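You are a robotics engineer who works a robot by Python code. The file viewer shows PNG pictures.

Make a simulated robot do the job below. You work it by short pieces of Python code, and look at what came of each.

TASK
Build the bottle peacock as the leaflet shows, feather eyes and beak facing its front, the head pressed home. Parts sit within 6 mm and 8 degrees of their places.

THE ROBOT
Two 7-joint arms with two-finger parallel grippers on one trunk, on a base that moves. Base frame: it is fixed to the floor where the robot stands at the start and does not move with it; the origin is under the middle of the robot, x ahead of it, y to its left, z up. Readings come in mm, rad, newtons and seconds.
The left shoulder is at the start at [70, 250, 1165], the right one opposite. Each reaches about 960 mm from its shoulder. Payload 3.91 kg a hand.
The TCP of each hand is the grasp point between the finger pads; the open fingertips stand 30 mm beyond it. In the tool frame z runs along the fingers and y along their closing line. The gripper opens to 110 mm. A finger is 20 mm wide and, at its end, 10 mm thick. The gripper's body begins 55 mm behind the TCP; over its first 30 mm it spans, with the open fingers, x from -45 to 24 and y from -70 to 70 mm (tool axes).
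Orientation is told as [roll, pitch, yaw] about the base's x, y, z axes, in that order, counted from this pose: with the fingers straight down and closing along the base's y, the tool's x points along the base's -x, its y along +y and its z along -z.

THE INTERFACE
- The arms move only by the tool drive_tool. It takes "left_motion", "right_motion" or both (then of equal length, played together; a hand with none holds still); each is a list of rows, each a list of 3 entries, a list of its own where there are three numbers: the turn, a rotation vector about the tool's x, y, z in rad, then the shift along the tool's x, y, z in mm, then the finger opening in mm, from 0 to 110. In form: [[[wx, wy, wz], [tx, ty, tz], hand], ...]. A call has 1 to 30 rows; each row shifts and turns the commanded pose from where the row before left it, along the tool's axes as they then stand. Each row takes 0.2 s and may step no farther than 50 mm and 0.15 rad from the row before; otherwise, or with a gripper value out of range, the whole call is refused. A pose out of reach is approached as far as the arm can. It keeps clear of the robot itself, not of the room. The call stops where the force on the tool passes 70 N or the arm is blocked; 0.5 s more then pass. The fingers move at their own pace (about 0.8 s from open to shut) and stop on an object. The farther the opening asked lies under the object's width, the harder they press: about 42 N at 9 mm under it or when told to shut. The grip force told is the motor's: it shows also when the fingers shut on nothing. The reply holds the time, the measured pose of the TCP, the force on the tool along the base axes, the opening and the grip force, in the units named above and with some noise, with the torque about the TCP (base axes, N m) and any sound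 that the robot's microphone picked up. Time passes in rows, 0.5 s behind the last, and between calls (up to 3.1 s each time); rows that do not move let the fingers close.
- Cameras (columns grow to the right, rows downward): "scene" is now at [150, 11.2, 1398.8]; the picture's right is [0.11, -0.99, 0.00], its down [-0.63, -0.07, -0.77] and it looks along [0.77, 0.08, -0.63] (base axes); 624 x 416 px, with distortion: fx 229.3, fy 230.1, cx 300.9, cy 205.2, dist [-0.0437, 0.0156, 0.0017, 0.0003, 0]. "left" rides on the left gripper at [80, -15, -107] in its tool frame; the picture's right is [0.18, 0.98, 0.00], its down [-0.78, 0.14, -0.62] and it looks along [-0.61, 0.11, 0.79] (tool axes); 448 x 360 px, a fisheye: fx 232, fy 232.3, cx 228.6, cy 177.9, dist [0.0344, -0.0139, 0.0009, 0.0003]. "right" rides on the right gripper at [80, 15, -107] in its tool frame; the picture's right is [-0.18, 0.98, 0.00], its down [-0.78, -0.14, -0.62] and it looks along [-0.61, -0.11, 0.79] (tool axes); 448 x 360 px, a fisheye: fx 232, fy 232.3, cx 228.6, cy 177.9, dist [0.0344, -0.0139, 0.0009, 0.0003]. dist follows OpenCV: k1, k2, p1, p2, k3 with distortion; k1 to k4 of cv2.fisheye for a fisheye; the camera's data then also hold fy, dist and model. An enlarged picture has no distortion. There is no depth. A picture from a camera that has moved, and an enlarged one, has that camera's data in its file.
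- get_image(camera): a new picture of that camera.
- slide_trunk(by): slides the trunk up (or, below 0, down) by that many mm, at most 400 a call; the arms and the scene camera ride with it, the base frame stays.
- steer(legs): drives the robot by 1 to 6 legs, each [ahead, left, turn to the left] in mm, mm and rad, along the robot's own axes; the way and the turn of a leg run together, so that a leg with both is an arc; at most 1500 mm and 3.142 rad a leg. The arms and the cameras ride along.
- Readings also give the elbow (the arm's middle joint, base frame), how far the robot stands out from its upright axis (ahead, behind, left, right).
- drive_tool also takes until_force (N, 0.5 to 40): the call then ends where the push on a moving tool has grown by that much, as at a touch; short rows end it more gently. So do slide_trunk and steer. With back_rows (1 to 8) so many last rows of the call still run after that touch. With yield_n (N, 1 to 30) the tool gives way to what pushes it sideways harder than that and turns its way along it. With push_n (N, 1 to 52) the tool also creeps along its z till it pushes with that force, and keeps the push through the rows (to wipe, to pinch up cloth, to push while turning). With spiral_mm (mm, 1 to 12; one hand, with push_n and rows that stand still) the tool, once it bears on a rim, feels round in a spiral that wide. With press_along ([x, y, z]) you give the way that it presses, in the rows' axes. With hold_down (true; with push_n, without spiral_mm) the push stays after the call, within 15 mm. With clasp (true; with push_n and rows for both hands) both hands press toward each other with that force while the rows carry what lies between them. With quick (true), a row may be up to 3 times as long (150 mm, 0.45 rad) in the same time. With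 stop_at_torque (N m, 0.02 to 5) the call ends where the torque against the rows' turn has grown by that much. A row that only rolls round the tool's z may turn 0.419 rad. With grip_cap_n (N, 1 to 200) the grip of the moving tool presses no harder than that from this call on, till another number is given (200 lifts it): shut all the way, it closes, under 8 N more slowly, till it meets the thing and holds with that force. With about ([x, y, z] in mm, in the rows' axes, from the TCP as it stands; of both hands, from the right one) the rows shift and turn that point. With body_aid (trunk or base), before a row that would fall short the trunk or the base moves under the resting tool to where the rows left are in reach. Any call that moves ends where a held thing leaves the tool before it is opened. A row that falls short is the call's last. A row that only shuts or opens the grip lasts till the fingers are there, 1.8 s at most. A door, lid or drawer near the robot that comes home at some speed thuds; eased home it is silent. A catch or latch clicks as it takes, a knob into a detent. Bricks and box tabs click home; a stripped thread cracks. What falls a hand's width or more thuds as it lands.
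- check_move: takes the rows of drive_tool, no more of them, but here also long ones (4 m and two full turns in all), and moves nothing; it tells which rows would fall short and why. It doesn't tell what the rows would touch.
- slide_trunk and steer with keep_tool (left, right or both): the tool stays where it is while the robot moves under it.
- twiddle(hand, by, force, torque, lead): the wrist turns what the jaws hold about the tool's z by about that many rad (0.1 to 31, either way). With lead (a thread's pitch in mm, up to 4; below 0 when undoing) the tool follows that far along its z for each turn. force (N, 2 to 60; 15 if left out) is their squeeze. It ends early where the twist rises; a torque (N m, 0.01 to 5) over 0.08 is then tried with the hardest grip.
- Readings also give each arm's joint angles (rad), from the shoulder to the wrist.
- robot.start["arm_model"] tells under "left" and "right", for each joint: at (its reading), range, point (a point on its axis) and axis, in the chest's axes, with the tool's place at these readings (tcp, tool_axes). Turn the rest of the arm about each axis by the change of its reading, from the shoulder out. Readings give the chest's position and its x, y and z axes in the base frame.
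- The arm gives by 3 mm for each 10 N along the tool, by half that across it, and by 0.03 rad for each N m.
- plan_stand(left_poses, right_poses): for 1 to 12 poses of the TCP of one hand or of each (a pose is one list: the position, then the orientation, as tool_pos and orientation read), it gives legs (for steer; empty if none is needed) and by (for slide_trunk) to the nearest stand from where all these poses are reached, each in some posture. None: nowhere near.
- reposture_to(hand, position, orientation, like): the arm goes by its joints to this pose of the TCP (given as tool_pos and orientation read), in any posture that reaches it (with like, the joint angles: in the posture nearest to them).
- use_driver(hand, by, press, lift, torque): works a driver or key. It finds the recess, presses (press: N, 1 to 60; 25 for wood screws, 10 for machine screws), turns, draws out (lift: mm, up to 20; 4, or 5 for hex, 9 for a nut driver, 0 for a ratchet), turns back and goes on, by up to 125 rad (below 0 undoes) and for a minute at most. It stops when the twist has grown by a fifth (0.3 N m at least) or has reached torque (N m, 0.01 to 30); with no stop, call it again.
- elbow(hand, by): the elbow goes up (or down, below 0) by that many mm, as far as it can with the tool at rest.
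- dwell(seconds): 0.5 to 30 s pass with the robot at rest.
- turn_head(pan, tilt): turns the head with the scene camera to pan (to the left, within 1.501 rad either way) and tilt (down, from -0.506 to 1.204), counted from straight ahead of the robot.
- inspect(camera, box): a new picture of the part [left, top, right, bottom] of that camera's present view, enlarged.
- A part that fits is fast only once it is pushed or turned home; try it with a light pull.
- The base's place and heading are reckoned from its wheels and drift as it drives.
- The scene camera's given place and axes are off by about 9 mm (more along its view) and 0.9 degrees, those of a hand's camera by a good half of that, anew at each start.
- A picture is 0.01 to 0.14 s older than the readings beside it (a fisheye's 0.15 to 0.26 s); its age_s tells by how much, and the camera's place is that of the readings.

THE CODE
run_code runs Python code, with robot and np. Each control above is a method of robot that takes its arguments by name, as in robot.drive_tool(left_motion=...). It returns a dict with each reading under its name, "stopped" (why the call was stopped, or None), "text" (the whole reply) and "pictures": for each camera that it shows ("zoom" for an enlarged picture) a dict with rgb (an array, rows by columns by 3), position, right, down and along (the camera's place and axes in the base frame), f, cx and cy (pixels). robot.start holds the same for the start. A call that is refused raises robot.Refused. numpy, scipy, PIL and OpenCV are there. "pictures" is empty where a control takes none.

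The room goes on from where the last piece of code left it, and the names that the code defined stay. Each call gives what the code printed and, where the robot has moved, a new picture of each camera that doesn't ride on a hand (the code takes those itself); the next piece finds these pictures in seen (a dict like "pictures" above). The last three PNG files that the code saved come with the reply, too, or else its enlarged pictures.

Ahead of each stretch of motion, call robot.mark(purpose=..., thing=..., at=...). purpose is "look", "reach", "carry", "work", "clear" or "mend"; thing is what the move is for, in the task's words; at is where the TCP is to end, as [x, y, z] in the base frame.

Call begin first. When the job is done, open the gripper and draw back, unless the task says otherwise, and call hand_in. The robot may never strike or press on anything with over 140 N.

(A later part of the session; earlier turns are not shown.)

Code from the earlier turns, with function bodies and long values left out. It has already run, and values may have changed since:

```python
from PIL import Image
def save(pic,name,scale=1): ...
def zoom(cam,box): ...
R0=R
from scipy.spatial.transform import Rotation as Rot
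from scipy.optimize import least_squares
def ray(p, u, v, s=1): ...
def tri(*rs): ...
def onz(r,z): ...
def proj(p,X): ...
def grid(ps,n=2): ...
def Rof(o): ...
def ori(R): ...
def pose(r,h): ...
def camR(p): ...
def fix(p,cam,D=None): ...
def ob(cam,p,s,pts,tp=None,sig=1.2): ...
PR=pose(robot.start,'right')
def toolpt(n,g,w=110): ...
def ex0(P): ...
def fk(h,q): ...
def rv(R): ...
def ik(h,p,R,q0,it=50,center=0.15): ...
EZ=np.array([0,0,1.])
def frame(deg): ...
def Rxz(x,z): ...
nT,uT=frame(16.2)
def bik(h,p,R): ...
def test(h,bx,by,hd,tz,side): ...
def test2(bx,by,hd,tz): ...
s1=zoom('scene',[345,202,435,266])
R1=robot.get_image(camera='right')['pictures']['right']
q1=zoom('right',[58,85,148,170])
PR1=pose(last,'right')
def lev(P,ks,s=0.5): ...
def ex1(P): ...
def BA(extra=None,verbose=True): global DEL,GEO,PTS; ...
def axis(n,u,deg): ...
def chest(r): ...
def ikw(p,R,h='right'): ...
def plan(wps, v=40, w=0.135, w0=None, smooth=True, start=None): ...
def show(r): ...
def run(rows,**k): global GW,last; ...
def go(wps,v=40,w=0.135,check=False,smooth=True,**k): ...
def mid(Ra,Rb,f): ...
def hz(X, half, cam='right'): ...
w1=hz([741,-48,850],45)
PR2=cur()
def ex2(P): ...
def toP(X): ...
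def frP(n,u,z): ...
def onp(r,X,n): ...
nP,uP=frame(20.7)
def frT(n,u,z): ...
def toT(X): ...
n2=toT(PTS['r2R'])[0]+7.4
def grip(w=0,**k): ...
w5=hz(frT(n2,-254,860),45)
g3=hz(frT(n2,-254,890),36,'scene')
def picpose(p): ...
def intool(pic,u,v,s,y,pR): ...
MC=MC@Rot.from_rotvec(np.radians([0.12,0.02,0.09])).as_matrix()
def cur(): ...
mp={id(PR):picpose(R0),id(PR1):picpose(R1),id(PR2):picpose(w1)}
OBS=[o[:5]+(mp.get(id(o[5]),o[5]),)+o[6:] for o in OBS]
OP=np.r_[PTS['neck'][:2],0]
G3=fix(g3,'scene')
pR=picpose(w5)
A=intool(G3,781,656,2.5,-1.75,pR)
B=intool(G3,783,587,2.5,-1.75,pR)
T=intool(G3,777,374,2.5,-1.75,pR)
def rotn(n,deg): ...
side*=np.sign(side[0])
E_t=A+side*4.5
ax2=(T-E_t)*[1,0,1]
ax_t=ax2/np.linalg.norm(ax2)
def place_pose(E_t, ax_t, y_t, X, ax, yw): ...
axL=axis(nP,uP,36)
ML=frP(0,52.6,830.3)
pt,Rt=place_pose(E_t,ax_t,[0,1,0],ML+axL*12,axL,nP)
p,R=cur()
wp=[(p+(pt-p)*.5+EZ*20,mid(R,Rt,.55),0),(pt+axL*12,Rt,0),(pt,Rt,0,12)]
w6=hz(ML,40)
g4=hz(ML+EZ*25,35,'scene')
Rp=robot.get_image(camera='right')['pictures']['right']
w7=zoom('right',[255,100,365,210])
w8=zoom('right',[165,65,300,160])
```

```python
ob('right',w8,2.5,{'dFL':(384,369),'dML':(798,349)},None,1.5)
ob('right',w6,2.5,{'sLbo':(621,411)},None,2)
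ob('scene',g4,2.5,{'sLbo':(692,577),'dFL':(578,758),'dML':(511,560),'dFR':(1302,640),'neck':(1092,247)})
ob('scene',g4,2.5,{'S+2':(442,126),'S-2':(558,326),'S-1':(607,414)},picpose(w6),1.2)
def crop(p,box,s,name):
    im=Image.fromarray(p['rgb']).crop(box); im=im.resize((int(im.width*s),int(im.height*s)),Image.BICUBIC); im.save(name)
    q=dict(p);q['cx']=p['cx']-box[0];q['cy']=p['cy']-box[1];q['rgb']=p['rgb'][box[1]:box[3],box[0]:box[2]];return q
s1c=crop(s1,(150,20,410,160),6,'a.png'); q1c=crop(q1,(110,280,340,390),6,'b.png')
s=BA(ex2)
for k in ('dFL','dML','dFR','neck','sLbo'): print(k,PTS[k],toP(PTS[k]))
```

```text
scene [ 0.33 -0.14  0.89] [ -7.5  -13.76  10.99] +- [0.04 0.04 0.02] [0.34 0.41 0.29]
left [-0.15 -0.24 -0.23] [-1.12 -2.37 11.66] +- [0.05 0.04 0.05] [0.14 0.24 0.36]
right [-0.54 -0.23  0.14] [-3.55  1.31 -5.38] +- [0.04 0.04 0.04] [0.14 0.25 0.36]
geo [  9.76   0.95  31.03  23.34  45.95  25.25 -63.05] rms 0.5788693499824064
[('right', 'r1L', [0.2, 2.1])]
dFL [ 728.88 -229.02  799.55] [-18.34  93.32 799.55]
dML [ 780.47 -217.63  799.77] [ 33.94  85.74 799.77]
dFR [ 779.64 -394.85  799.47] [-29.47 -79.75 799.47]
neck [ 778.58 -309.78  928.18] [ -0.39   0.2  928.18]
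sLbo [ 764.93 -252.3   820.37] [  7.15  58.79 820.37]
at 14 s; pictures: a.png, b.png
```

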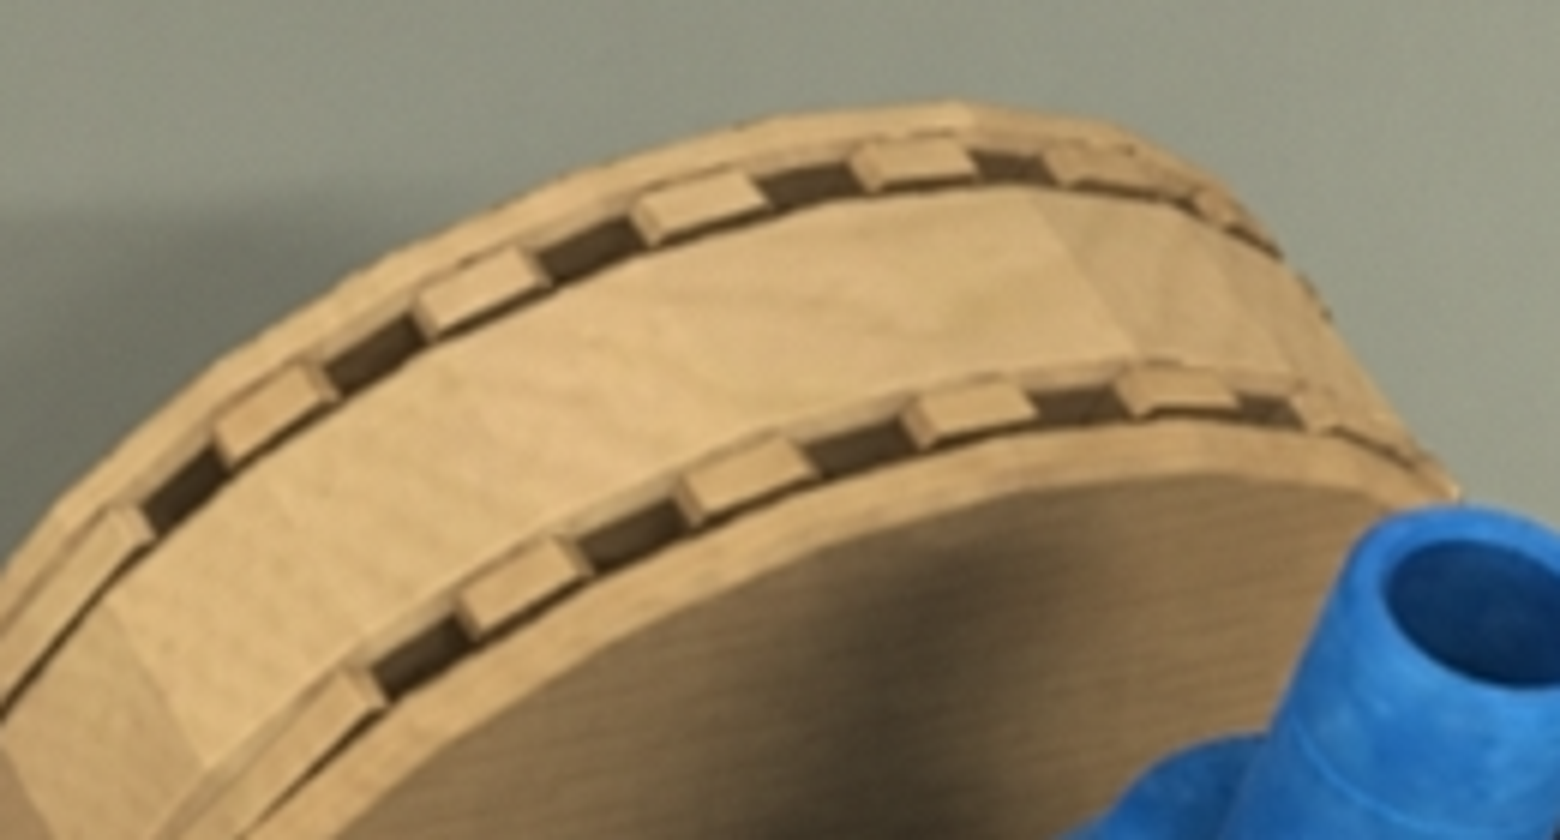

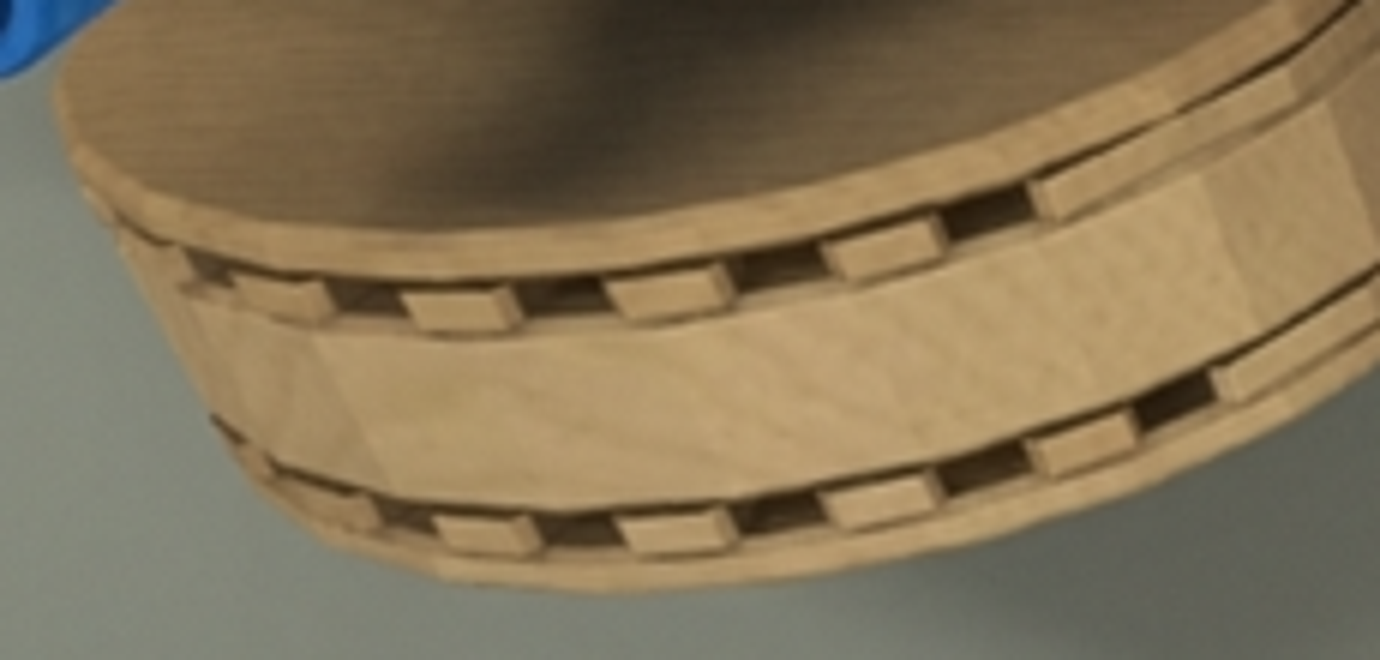

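```python
FO=[]
def fo(cam,p,s,d,sig):
    for k,uv in d.items(): FO.append((cam,{a:b for a,b in p.items() if a!='rgb'},s,k,uv,sig))
d7={'B0rf':(654,402),'B0rb':(699,397),'B1lf':(672,507),'B1lb':(716,502),'B1rf':(679,601),'B1rb':(722,596),'B2lf':(681,695),'B2lb':(724,690),'B2rf':(680,785),'B2rb':(723,780),'B3lf':(672,851),'B3lb':(712,846),'B3rf':(663,922),'B3rb':(702,917),
'F0rf':(393,543),'F0rb':(438,537),'F1lf':(406,642),'F1lb':(450,637),'F1rf':(410,739),'F1rb':(454,734),'F2lf':(415,814),'F2lb':(457,810),'F2rf':(414,892),'F2rb':(456,887),'F3lf':(410,942),'F3lb':(450,938)}
ds={'B0rf':(141,548),'B0rb':(113,510),'B1lb':(215,424),'B1lf':(238,459),'B1rf':(327,397),'B1rb':(301,363),'B2lb':(416,300),'B2lf':(443,331),'B2rf':(548,281),'B2rb':(521,247),'B3lb':(639,204),'B3lf':(664,234),'B3rf':(770,203),'B3rb':(745,170),'B4lb':(853,148),'B4lf':(881,181),'B4rf':(977,173),'B4rb':(952,139),'B5lf':(1069,177),
'F0rf':(376,708),'F0rb':(348,672),'F1lb':(460,594),'F1lf':(485,626),'F1rf':(583,572),'F1rb':(553,537),'F2lb':(680,478),'F2lf':(707,511),'F2rf':(817,474),'F2rb':(787,438),'F3lb':(907,406),'F3lf':(934,436),'F3rf':(1038,416),'F3rb':(1010,381),'F4lb':(1117,374),'F4lf':(1144,407),'F4rf':(1238,408)}
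dq={'F0rf':(1036,186),'F0rb':(1056,224),'F1lf':(920,218),'F1lb':(937,256),'F1rf':(821,243),'F1rb':(842,285),'F2lf':(702,267),'F2lb':(724,308),'F2rf':(606,281),'F2rb':(628,322),'F3lf':(487,291),'F3lb':(509,331),'F3rf':(400,290),'F3rb':(423,332),'F4lf':(300,283),'F4lb':(320,322),'F4rf':(231,272),
'B0rf':(1213,371),'B0rb':(1232,404),'B1lf':(1113,412),'B1lb':(1130,448),'B1rf':(1027,441),'B1rb':(1046,478),'B2lf':(913,476),'B2lb':(931,514),'B2rf':(819,489),'B2rb':(839,530),'B3lf':(707,512),'B3lb':(727,550),'B3rf':(614,514),'B3rb':(634,555),'B4lf':(508,517),'B4lb':(527,556),'B4rf':(431,511),'B4rb':(452,549)}
fo('right',w7,2.5,d7,0.2);fo('scene',s1c,6,ds,0.5);fo('right',q1c,6,dq,0.5)
FK=['u0','zc','R','w','dB','dF','nB','nF','t','yaw']
def fanpt(k,F):
    i=int(k[1]); sl=i if k[2]=='r' else i-1
    th=(3-sl)*F['dB'] if k[0]=='B' else (2.5-sl)*F['dF']
    n,u=frame(F['yaw']); a=axis(n,u,th); t=axis(n,u,th+90)
    return OP+n*(F['n'+k[0]]+F['t']/2*(1 if k[3]=='b' else -1))+u*F['u0']+EZ*F['zc']+a*F['R']+t*F['w']/2*(1 if k[2]=='r' else -1)
def fitfan(F0,free,obs):
    rs=[ray(fix(p,c),*uv,s) for c,p,s,k,uv,sg in obs]
    def res(x):
        F=dict(F0);F.update(zip(free,x));return np.concatenate([np.cross(fanpt(o[3],F)-r[0],r[1])/o[5] for o,r in zip(obs,rs)])
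    s=least_squares(res,[F0[k] for k in free],loss='soft_l1');F=dict(F0);F.update(zip(free,s.x))
    C=np.sqrt(np.diag(np.linalg.inv(s.jac.T@s.jac)))
    print({k:(round(float(F[k]),2),round(float(c),2)) for k,c in zip(free,C)},'rms',np.sqrt((s.fun**2).mean()*1.5));return F
FAN=fitfan(dict(u0=0,zc=815,R=68,w=12,dB=17,dF=17,nB=84,nF=57,t=5,yaw=20.7),FK,FO)
W6=fix(w6,'right');G4=fix(g4,'scene');pR=picpose(w6)
for uv in ((669,526),(704,505),(742,543),(712,566)): print('stem',toP(pR[0]+pR[1]@intool(G4,*uv,2.5,-1.75,pR)),intool(G4,*uv,2.5,-1.75,pR))
for nm,n,uv in (('fi',-7,(776,577)),('fo',-7,(718,618)),('base',-7,(762,664)),('bi',7.2,(758,538)),('bo',7.2,(692,577)),('Rfo',-7,(1202,516))): print(nm,toP(onp(ray(G4,*uv,2.5),frP(n,0,0),nP)))
print('end',toP(pR[0]+pR[1]@E_t))
```

```text
{'u0': (-2.69, 0.39), 'zc': (815.46, 1.41), 'R': (70.47, 1.28), 'w': (10.69, 0.13), 'dB': (16.9, 0.3), 'dF': (17.04, 0.28), 'nB': (87.02, 0.14), 'nF': (59.01, 0.15), 't': (4.46, 0.1), 'yaw': (21.58, 0.19)} rms 1.8968242987485802
stem [ -2.01  77.81 859.55] [-7.17 -1.75 63.22]
stem [ -1.97  70.96 864.8 ] [-15.11  -1.75  59.83]
stem [ -1.94  57.37 846.19] [-23.67  -1.75  81.22]
stem [ -1.97  62.82 839.47] [-16.73  -1.75  86.38]
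fi [ -7.    49.7  837.77]
fo [ -7.    60.52 825.84]
base [ -7.    43.55 801.33]
bi [  7.2   45.02 831.27]
bo [  7.2   58.49 820.86]
Rfo [ -7.   -59.45 823.54]
end [ -0.2   60.07 841.43]
at 14 s; pictures: none, as the robot has not moved
```

```python
w9=zoom('right',[218,108,256,146]);save(w9,'a.png',2.5)
g5=zoom('scene',[366,236,396,256]);save(g5,'b.png',2.5)
print(w9['f'],g5['f'])
W6=fix(w6,'right')
M0=PTS['sLbo']
for uv,dz in (((621,411),0),((615,432),1),((573,497),-1.5),((583,572),-1.5),((540,502),-1.5),((583,447),1),((597,568),1)):
    print(uv,toP(onp(ray(W6,*uv,2.5),M0+axL*dz,axL)))
print('stem',toP(onp(ray(W6,570,563,2.5),pR[0]+pR[1]@E_t,axL)))
```

```text
1671.3 3451.4
(621, 411) [  6.92  59.33 819.98]
(615, 432) [  6.27  58.79 821.61]
(573, 497) [  2.32  53.75 822.18]
(583, 572) [  2.22  49.12 825.54]
(540, 502) [ -0.24  53.78 822.16]
(583, 447) [  3.72  58.22 822.02]
(597, 568) [  3.41  50.88 827.35]
stem [  2.13  62.52 839.65]
at 14 s; pictures: a.png, b.png
```

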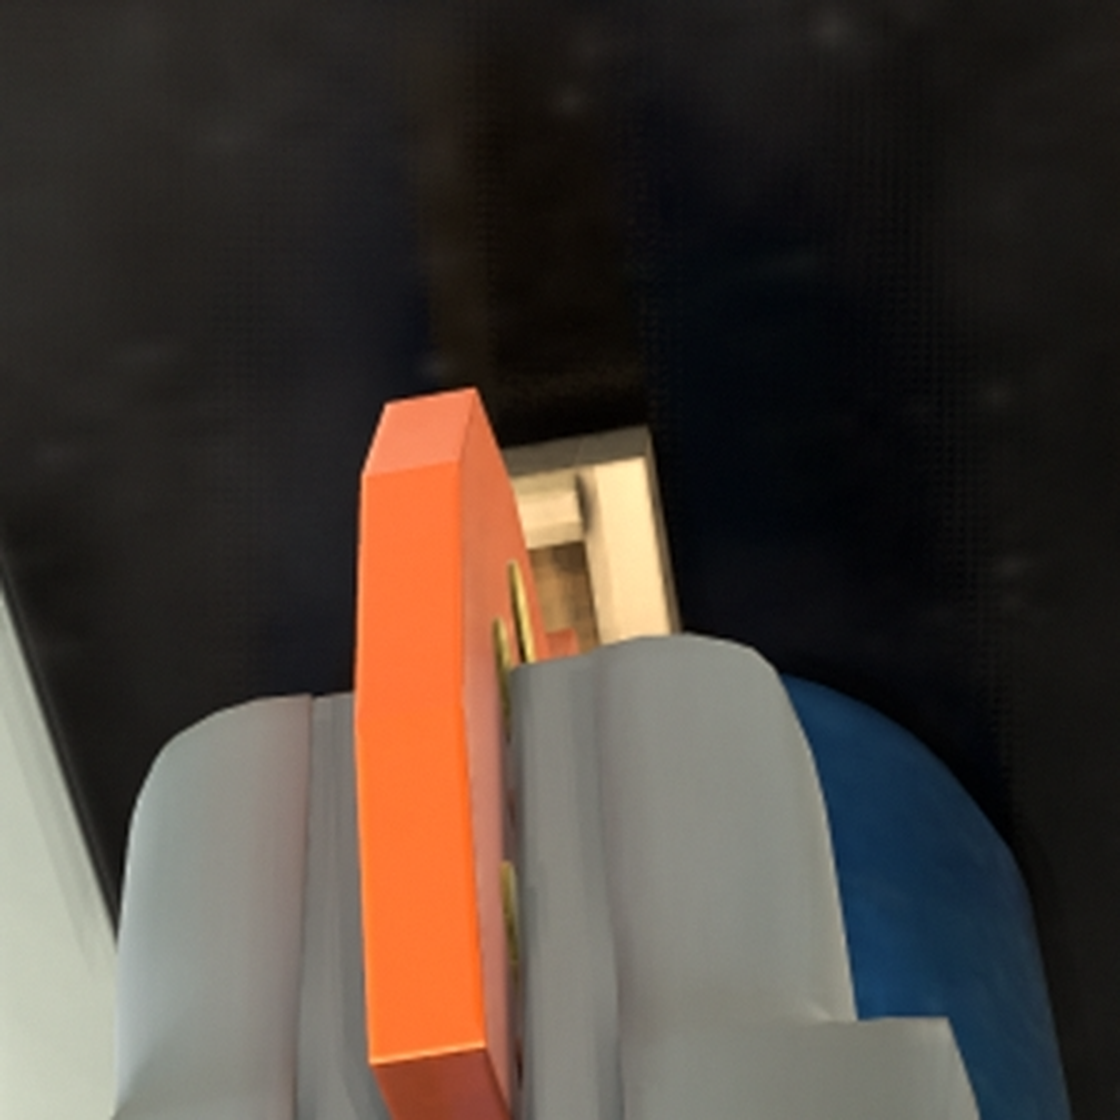

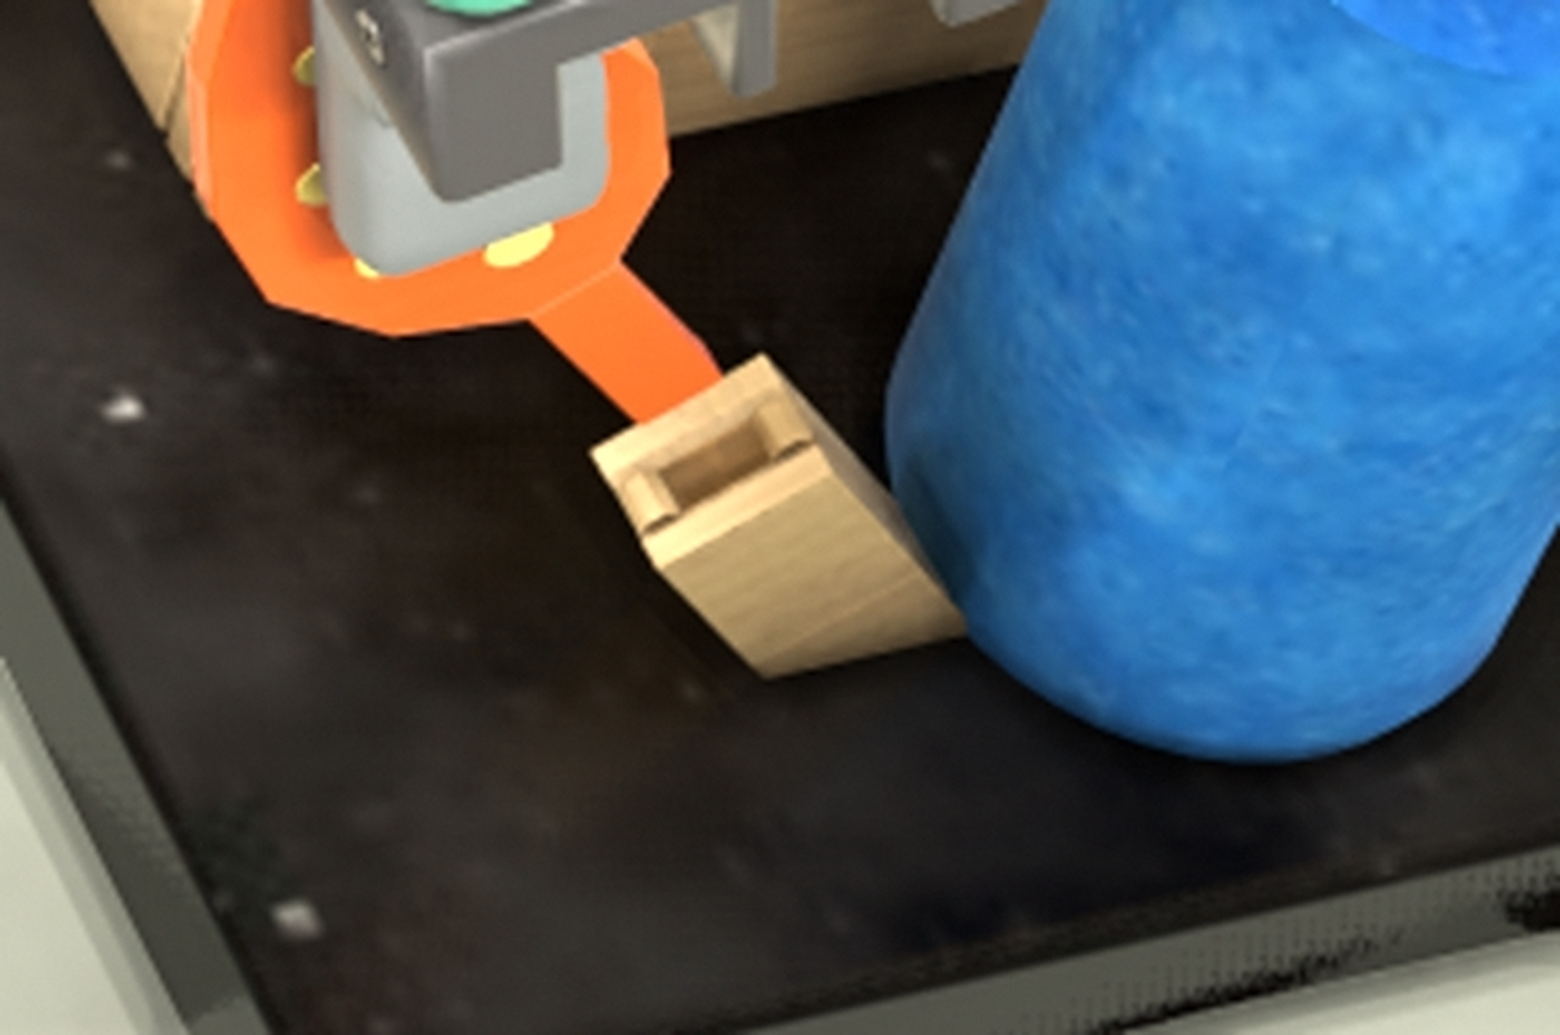

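```python
G5=fix(g5,'scene')
for a,b in (((663,570),(765,678)),((826,472),(962,620)),((663,570),(826,472))):
    A,B=[toP(onp(ray(G5,*uv,2.5),frP(-6.5,0,0),nP)) for uv in (a,b)];d=A-B;print(A,B,np.degrees(np.arctan2(d[1],d[2])))
axL=axis(nP,uP,35); ML=frP(-0.4,49.4,825.3)
robot.mark(purpose='carry',thing='wing',at=place_pose(E_t,ax_t,[0,1,0],ML-axL*22,axL,nP)[0].tolist())
p1,Rt=place_pose(E_t,ax_t,[0,1,0],ML+axL*7,axL,nP)
go([(p1,Rt,0),(p1-axL*33,Rt,0)],v=4.5,until_force=7)
p,R=cur();e=p+R@E_t-ML;print('depth',-e@axL,'lat',e@axis(nP,uP,125),e@nP)
g6=hz(ML+EZ*20,24,'scene');save(g6,'a.png',2)
```

```text
[ -6.5   58.79 822.54] [ -6.5   43.42 800.18] 34.504923764135015
[ -6.5   46.23 832.79] [ -6.5   25.12 802.6 ] 34.970319627658846
[ -6.5   58.79 822.54] [ -6.5   46.23 832.79] 129.22709664895984
t 17.0 stop stopped in row 11 (right hand): the force on the tool changed by as much as was asked; the commanded pose now lies on the row's line, as far along as the tool got p [751.9, -236.0, 889.2] F [0.0, 1.5, 0.5] T [0.11, 0.02, 0.02] w 2.7 g 41.7 q [ 1.18  1.24 -1.55  2.06 -1.97  1.52 -0.52]
  >> ["right joints allow a turn about the tool's z of: [3.491, -2.443]", "stopped in row 11 (right hand): the force on the tool changed by as much as was asked; the commanded pose now lies on the row's line, as far along as the tool got"]
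  rows 12 err [-1.81  5.98  5.79] [ 0.15 -0.06 -0.28]
depth 17.65575510614699 lat 1.9751319949603972 0.3893243082086549
at 17 s; pictures: scene, a.png
```

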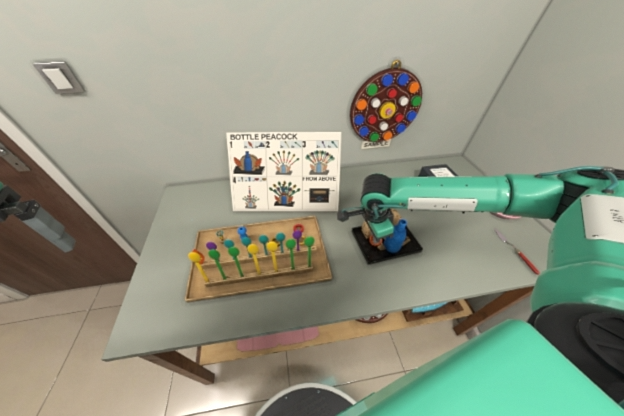

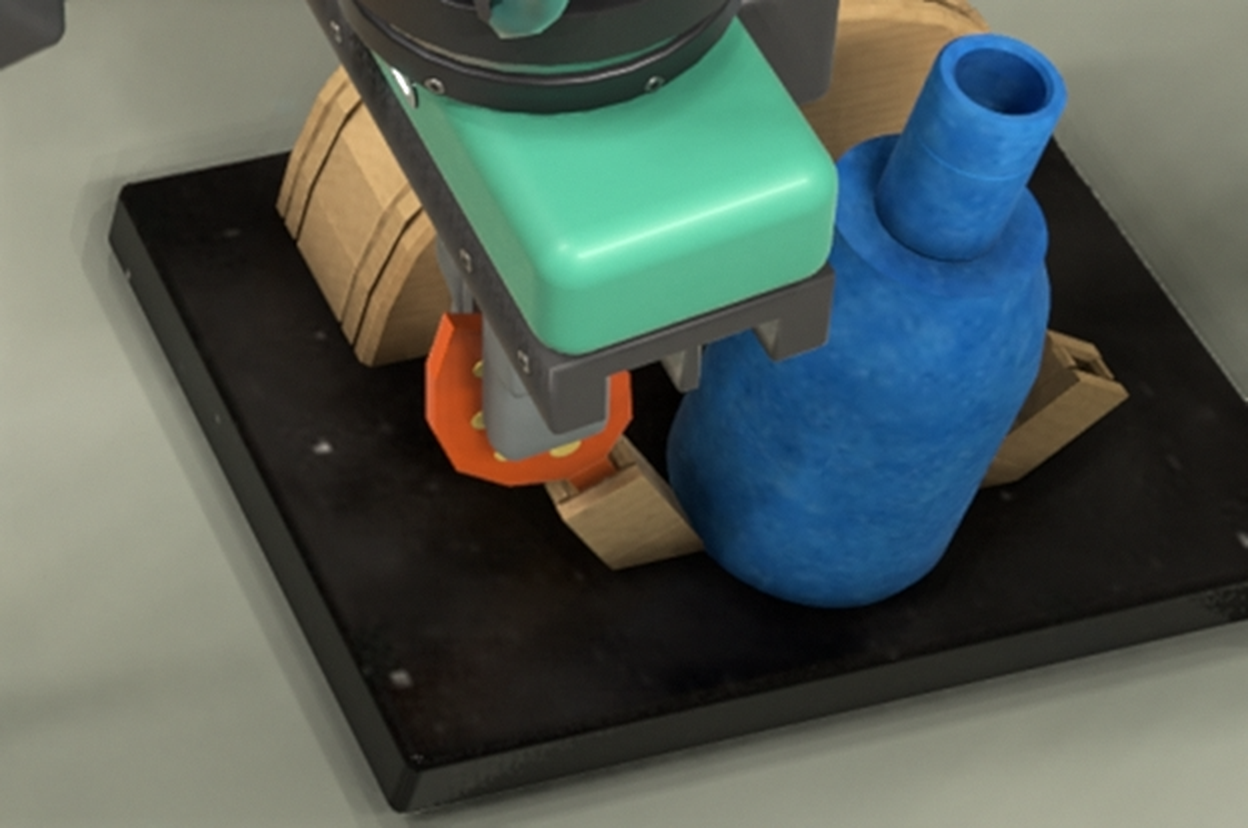

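```python
robot.mark(purpose='work',thing='wing',at=(cur()[0]-axL*3).tolist())
p,R=cur()
go([(p-axL*6,R,0)],v=1.5,until_force=9,smooth=False)
p,R=cur();e=p+R@E_t-ML;print('depth',-e@axL,'lat',e@axis(nP,uP,125),e@nP)
g6=zoom('scene',[366,236,396,256]);save(g6,'a.png',2)
```

```text
t 18.5 stop stopped in row 4 (right hand): the force on the tool changed by as much as was asked; the commanded pose now lies on the row's line, as far along as the tool got p [751.8, -236.2, 889.3] F [-0.7, 2.0, 1.4] T [0.1, 0.01, 0.0] w 2.7 g 41.6 q [ 1.18  1.24 -1.54  2.06 -1.97  1.52 -0.52]
  >> ["right joints allow a turn about the tool's z of: [3.491, -2.443]", "stopped in row 4 (right hand): the force on the tool changed by as much as was asked; the commanded pose now lies on the row's line, as far along as the tool got"]
  rows 4 err [-1.35  3.07  4.96] [ 0.09 -0.02  0.02]
depth 17.656269561637334 lat 1.9955575118650801 0.2937524796089649
at 18 s; pictures: scene, a.png
```

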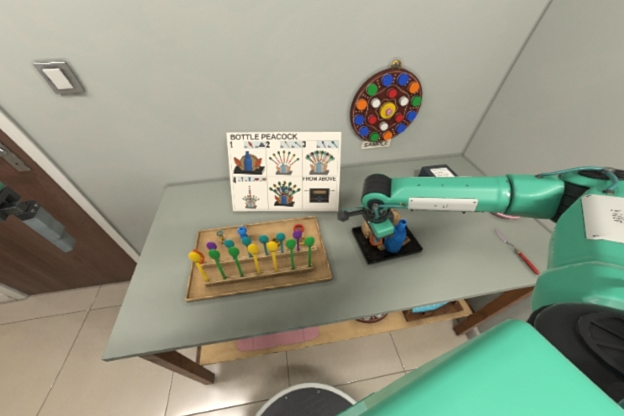

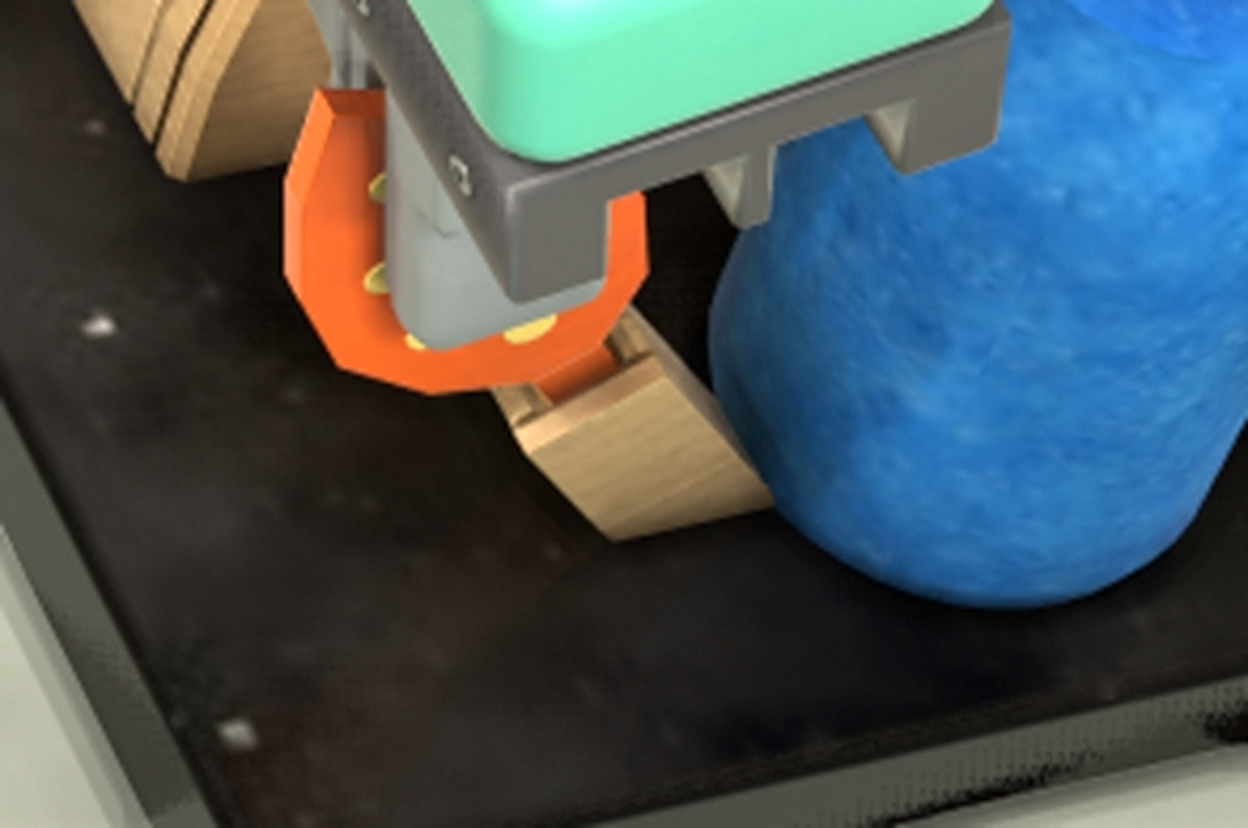

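```python
robot.mark(purpose='clear',thing='wing',at=(cur()[0]+axL*50).tolist())
p,R=cur()
run([[[0,0,0],[0,0,0],18]])
aw=axis(nT,uT,18); Rw=Rxz(uT,-aw)
pw=frT(n2+0.3,114,846)+aw*30
print(ikw(pw,Rw),ikw(pw+EZ*65,Rw))
robot.mark(purpose='reach',thing='second wing',at=pw.tolist())
wp=[(p+axL*45,R,20,22),(frT(700,-290,1000),mid(R,Rw,.4),24),(frT(n2,60,1000),Rw,24),(pw+EZ*65,Rw,24,25)]
go(wp+[(pw,Rw,20)],check=True)
```

```text
t 19.2 stop None p [752.8, -237.8, 887.7] F [0.3, 0.3, 0.3] T [0.02, 0.03, 0.0] w 17.5 g 0.1 q [ 1.17  1.24 -1.54  2.06 -1.98  1.52 -0.52]
  >> ["right joints allow a turn about the tool's z of: [3.491, -2.443]"]
(array([ 1.29, -0.31, -1.59,  0.66, -1.9 ,  1.7 , -0.33]), np.float64(0.0), np.float64(0.09), array([ 579.03,    6.3 , 1121.89])) (array([ 1.4 , -0.27, -1.61,  0.76, -1.77,  1.76, -0.28]), np.float64(0.0), np.float64(0.13), array([ 599.47,    1.28, 1163.96]))
21 every row is in reach
at 19 s; pictures: scene
```

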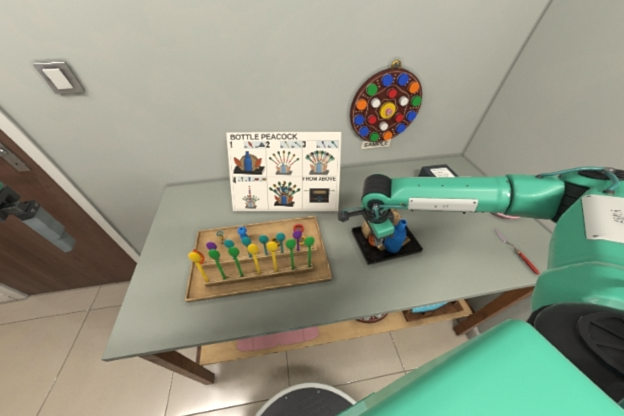

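```python
go(wp)
x1=hz(frT(n2,111,850),45); save(x1,'a.png',2.5)
Rp=robot.get_image(camera='right')['pictures']['right'];save(Rp,'b.png',2)
g7=zoom('scene',[345,202,435,266]);save(g7,'c.png',2)
```

```text
t 23.6 stop None p [632.5, 312.6, 939.4] F [-0.7, 0.2, 0.2] T [0.03, 0.0, -0.02] w 23.6 g 0.0 q [ 1.47 -0.26 -1.73  0.81 -1.63  1.71 -0.24]
  >> ["right joints allow a turn about the tool's z of: [3.316, -2.618]"]
  rows 20 err [-0.64  2.07 -0.72] [-0.1  -0.23 -0.18]
at 24 s; pictures: scene, a.png, b.png, c.png
```

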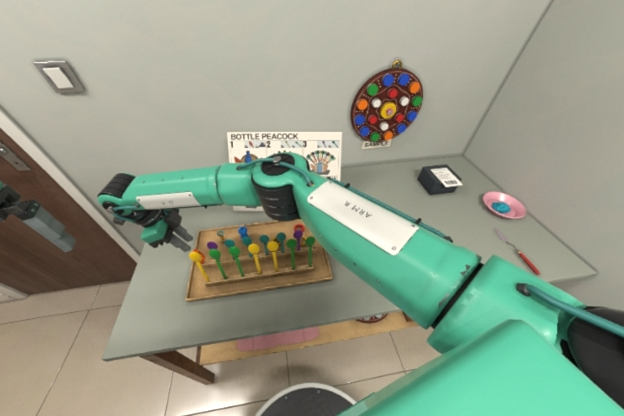

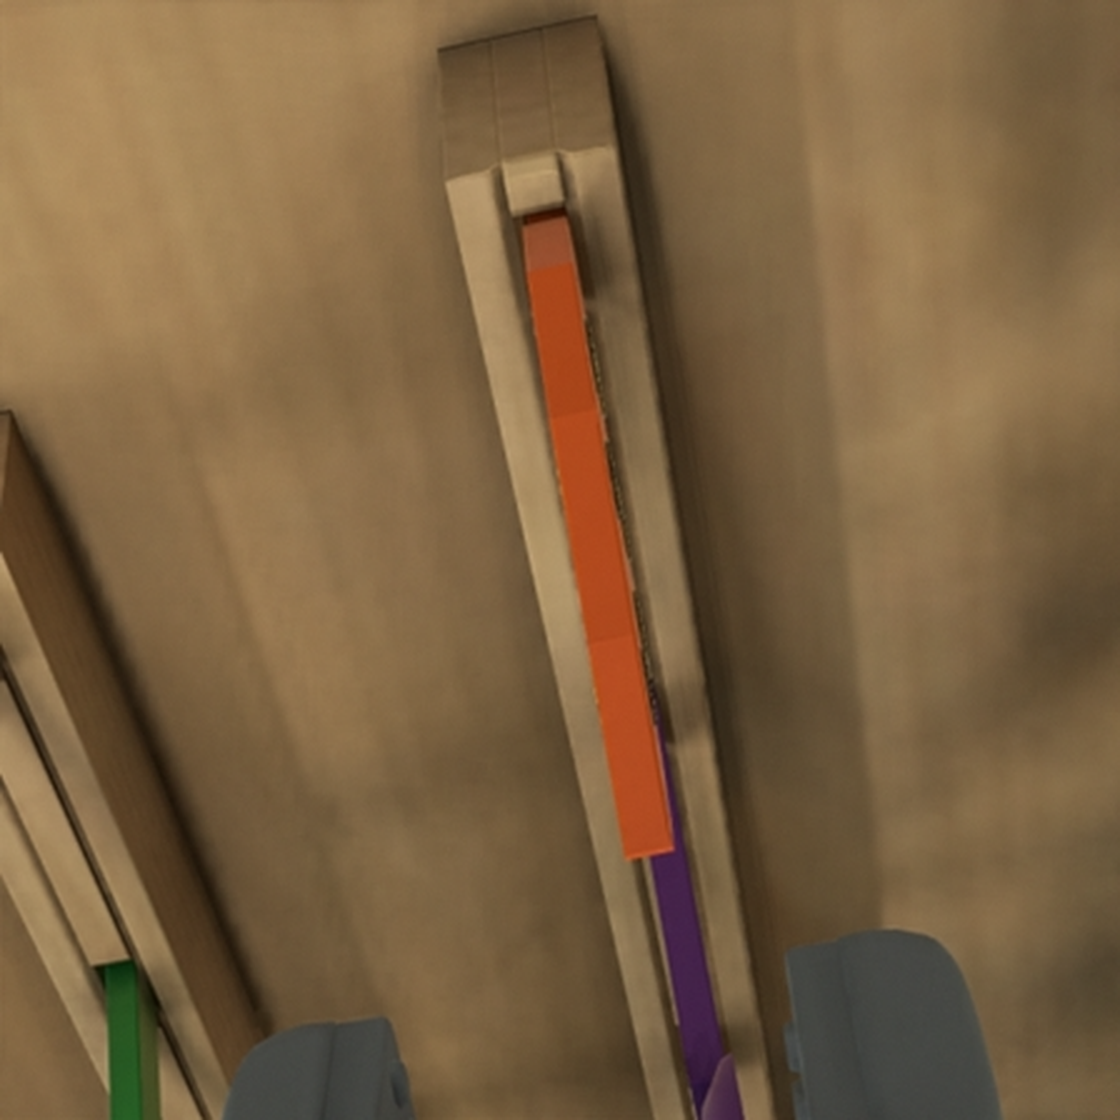

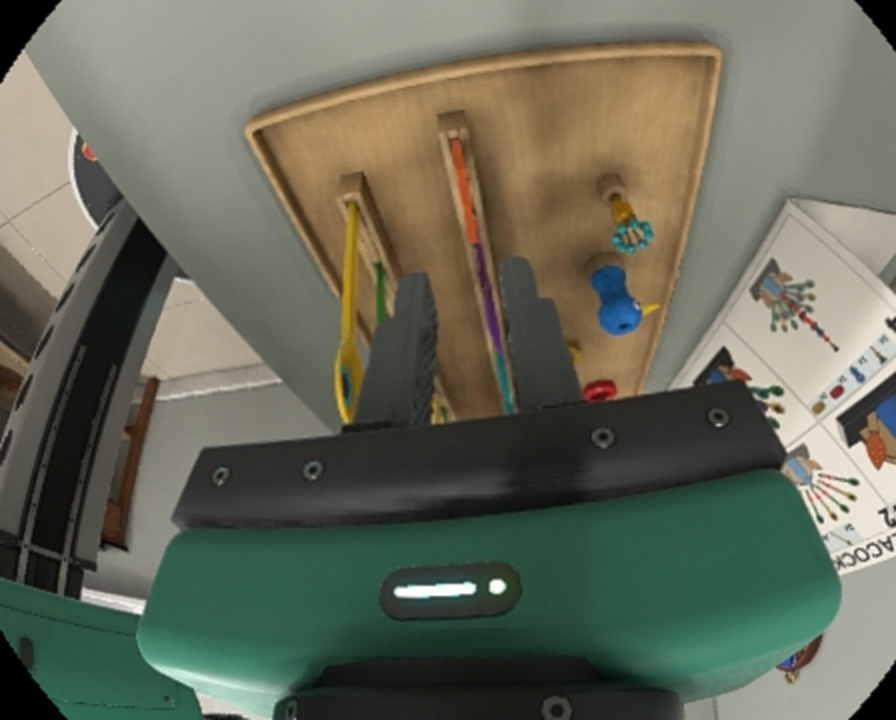

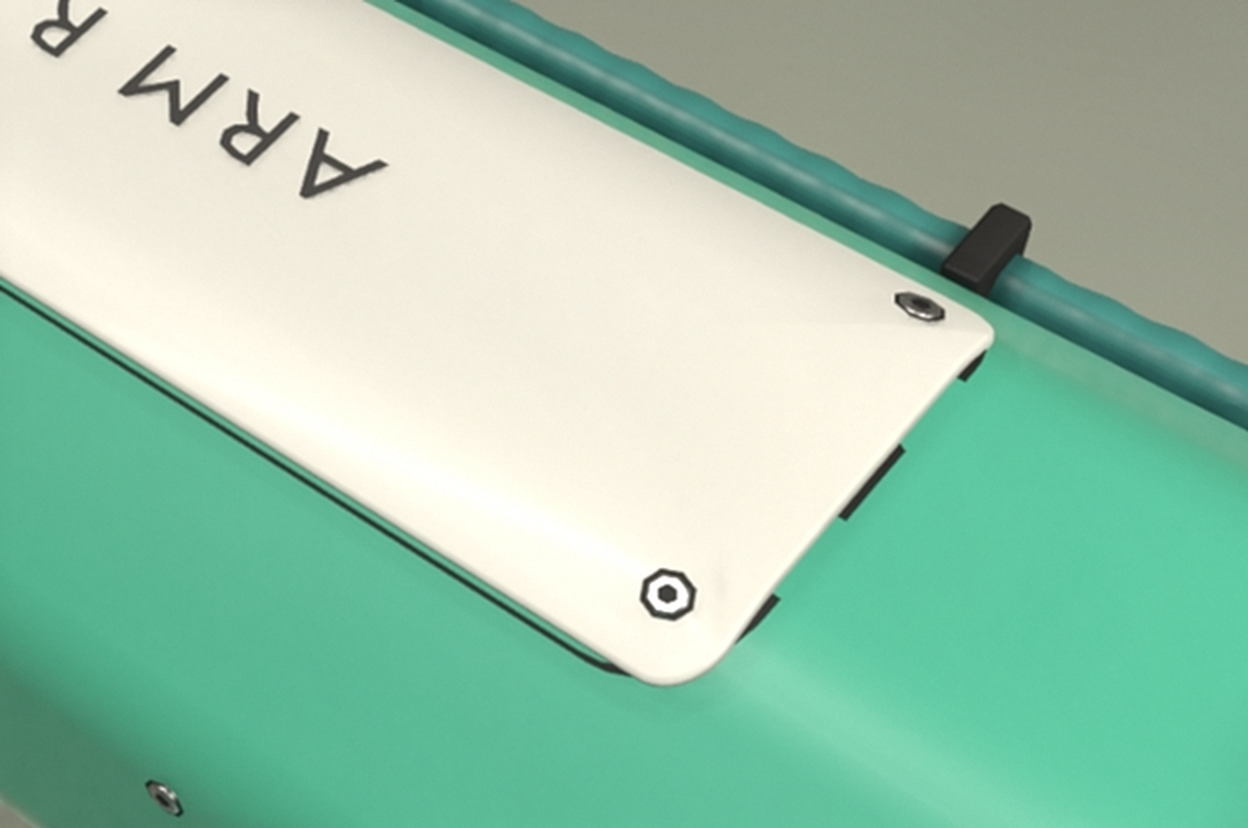

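```python
x2=zoom('right',[280,78,345,175]);save(x2,'a.png',2.5)
x3=zoom('right',[140,75,215,215]);save(x3,'b.png',2.5)
g8=zoom('scene',[150,205,260,285]);save(g8,'c.png',2.5)
X1=fix(x1,'right')
for uv,z in (((445,181),809),((614,145),809),((627,859),885),((675,851),885),((538,211),807)): print(uv,toT(onz(ray(X1,*uv,2.5),z)))
```

```text
(445, 181) [689.45 123.42 809.  ]
(614, 145) [704.02 123.47 809.  ]
(627, 859) [698.09 114.97 885.  ]
(675, 851) [701.51 114.93 885.  ]
(538, 211) [696.61 118.06 807.  ]
at 24 s; pictures: a.png, b.png, c.png
```

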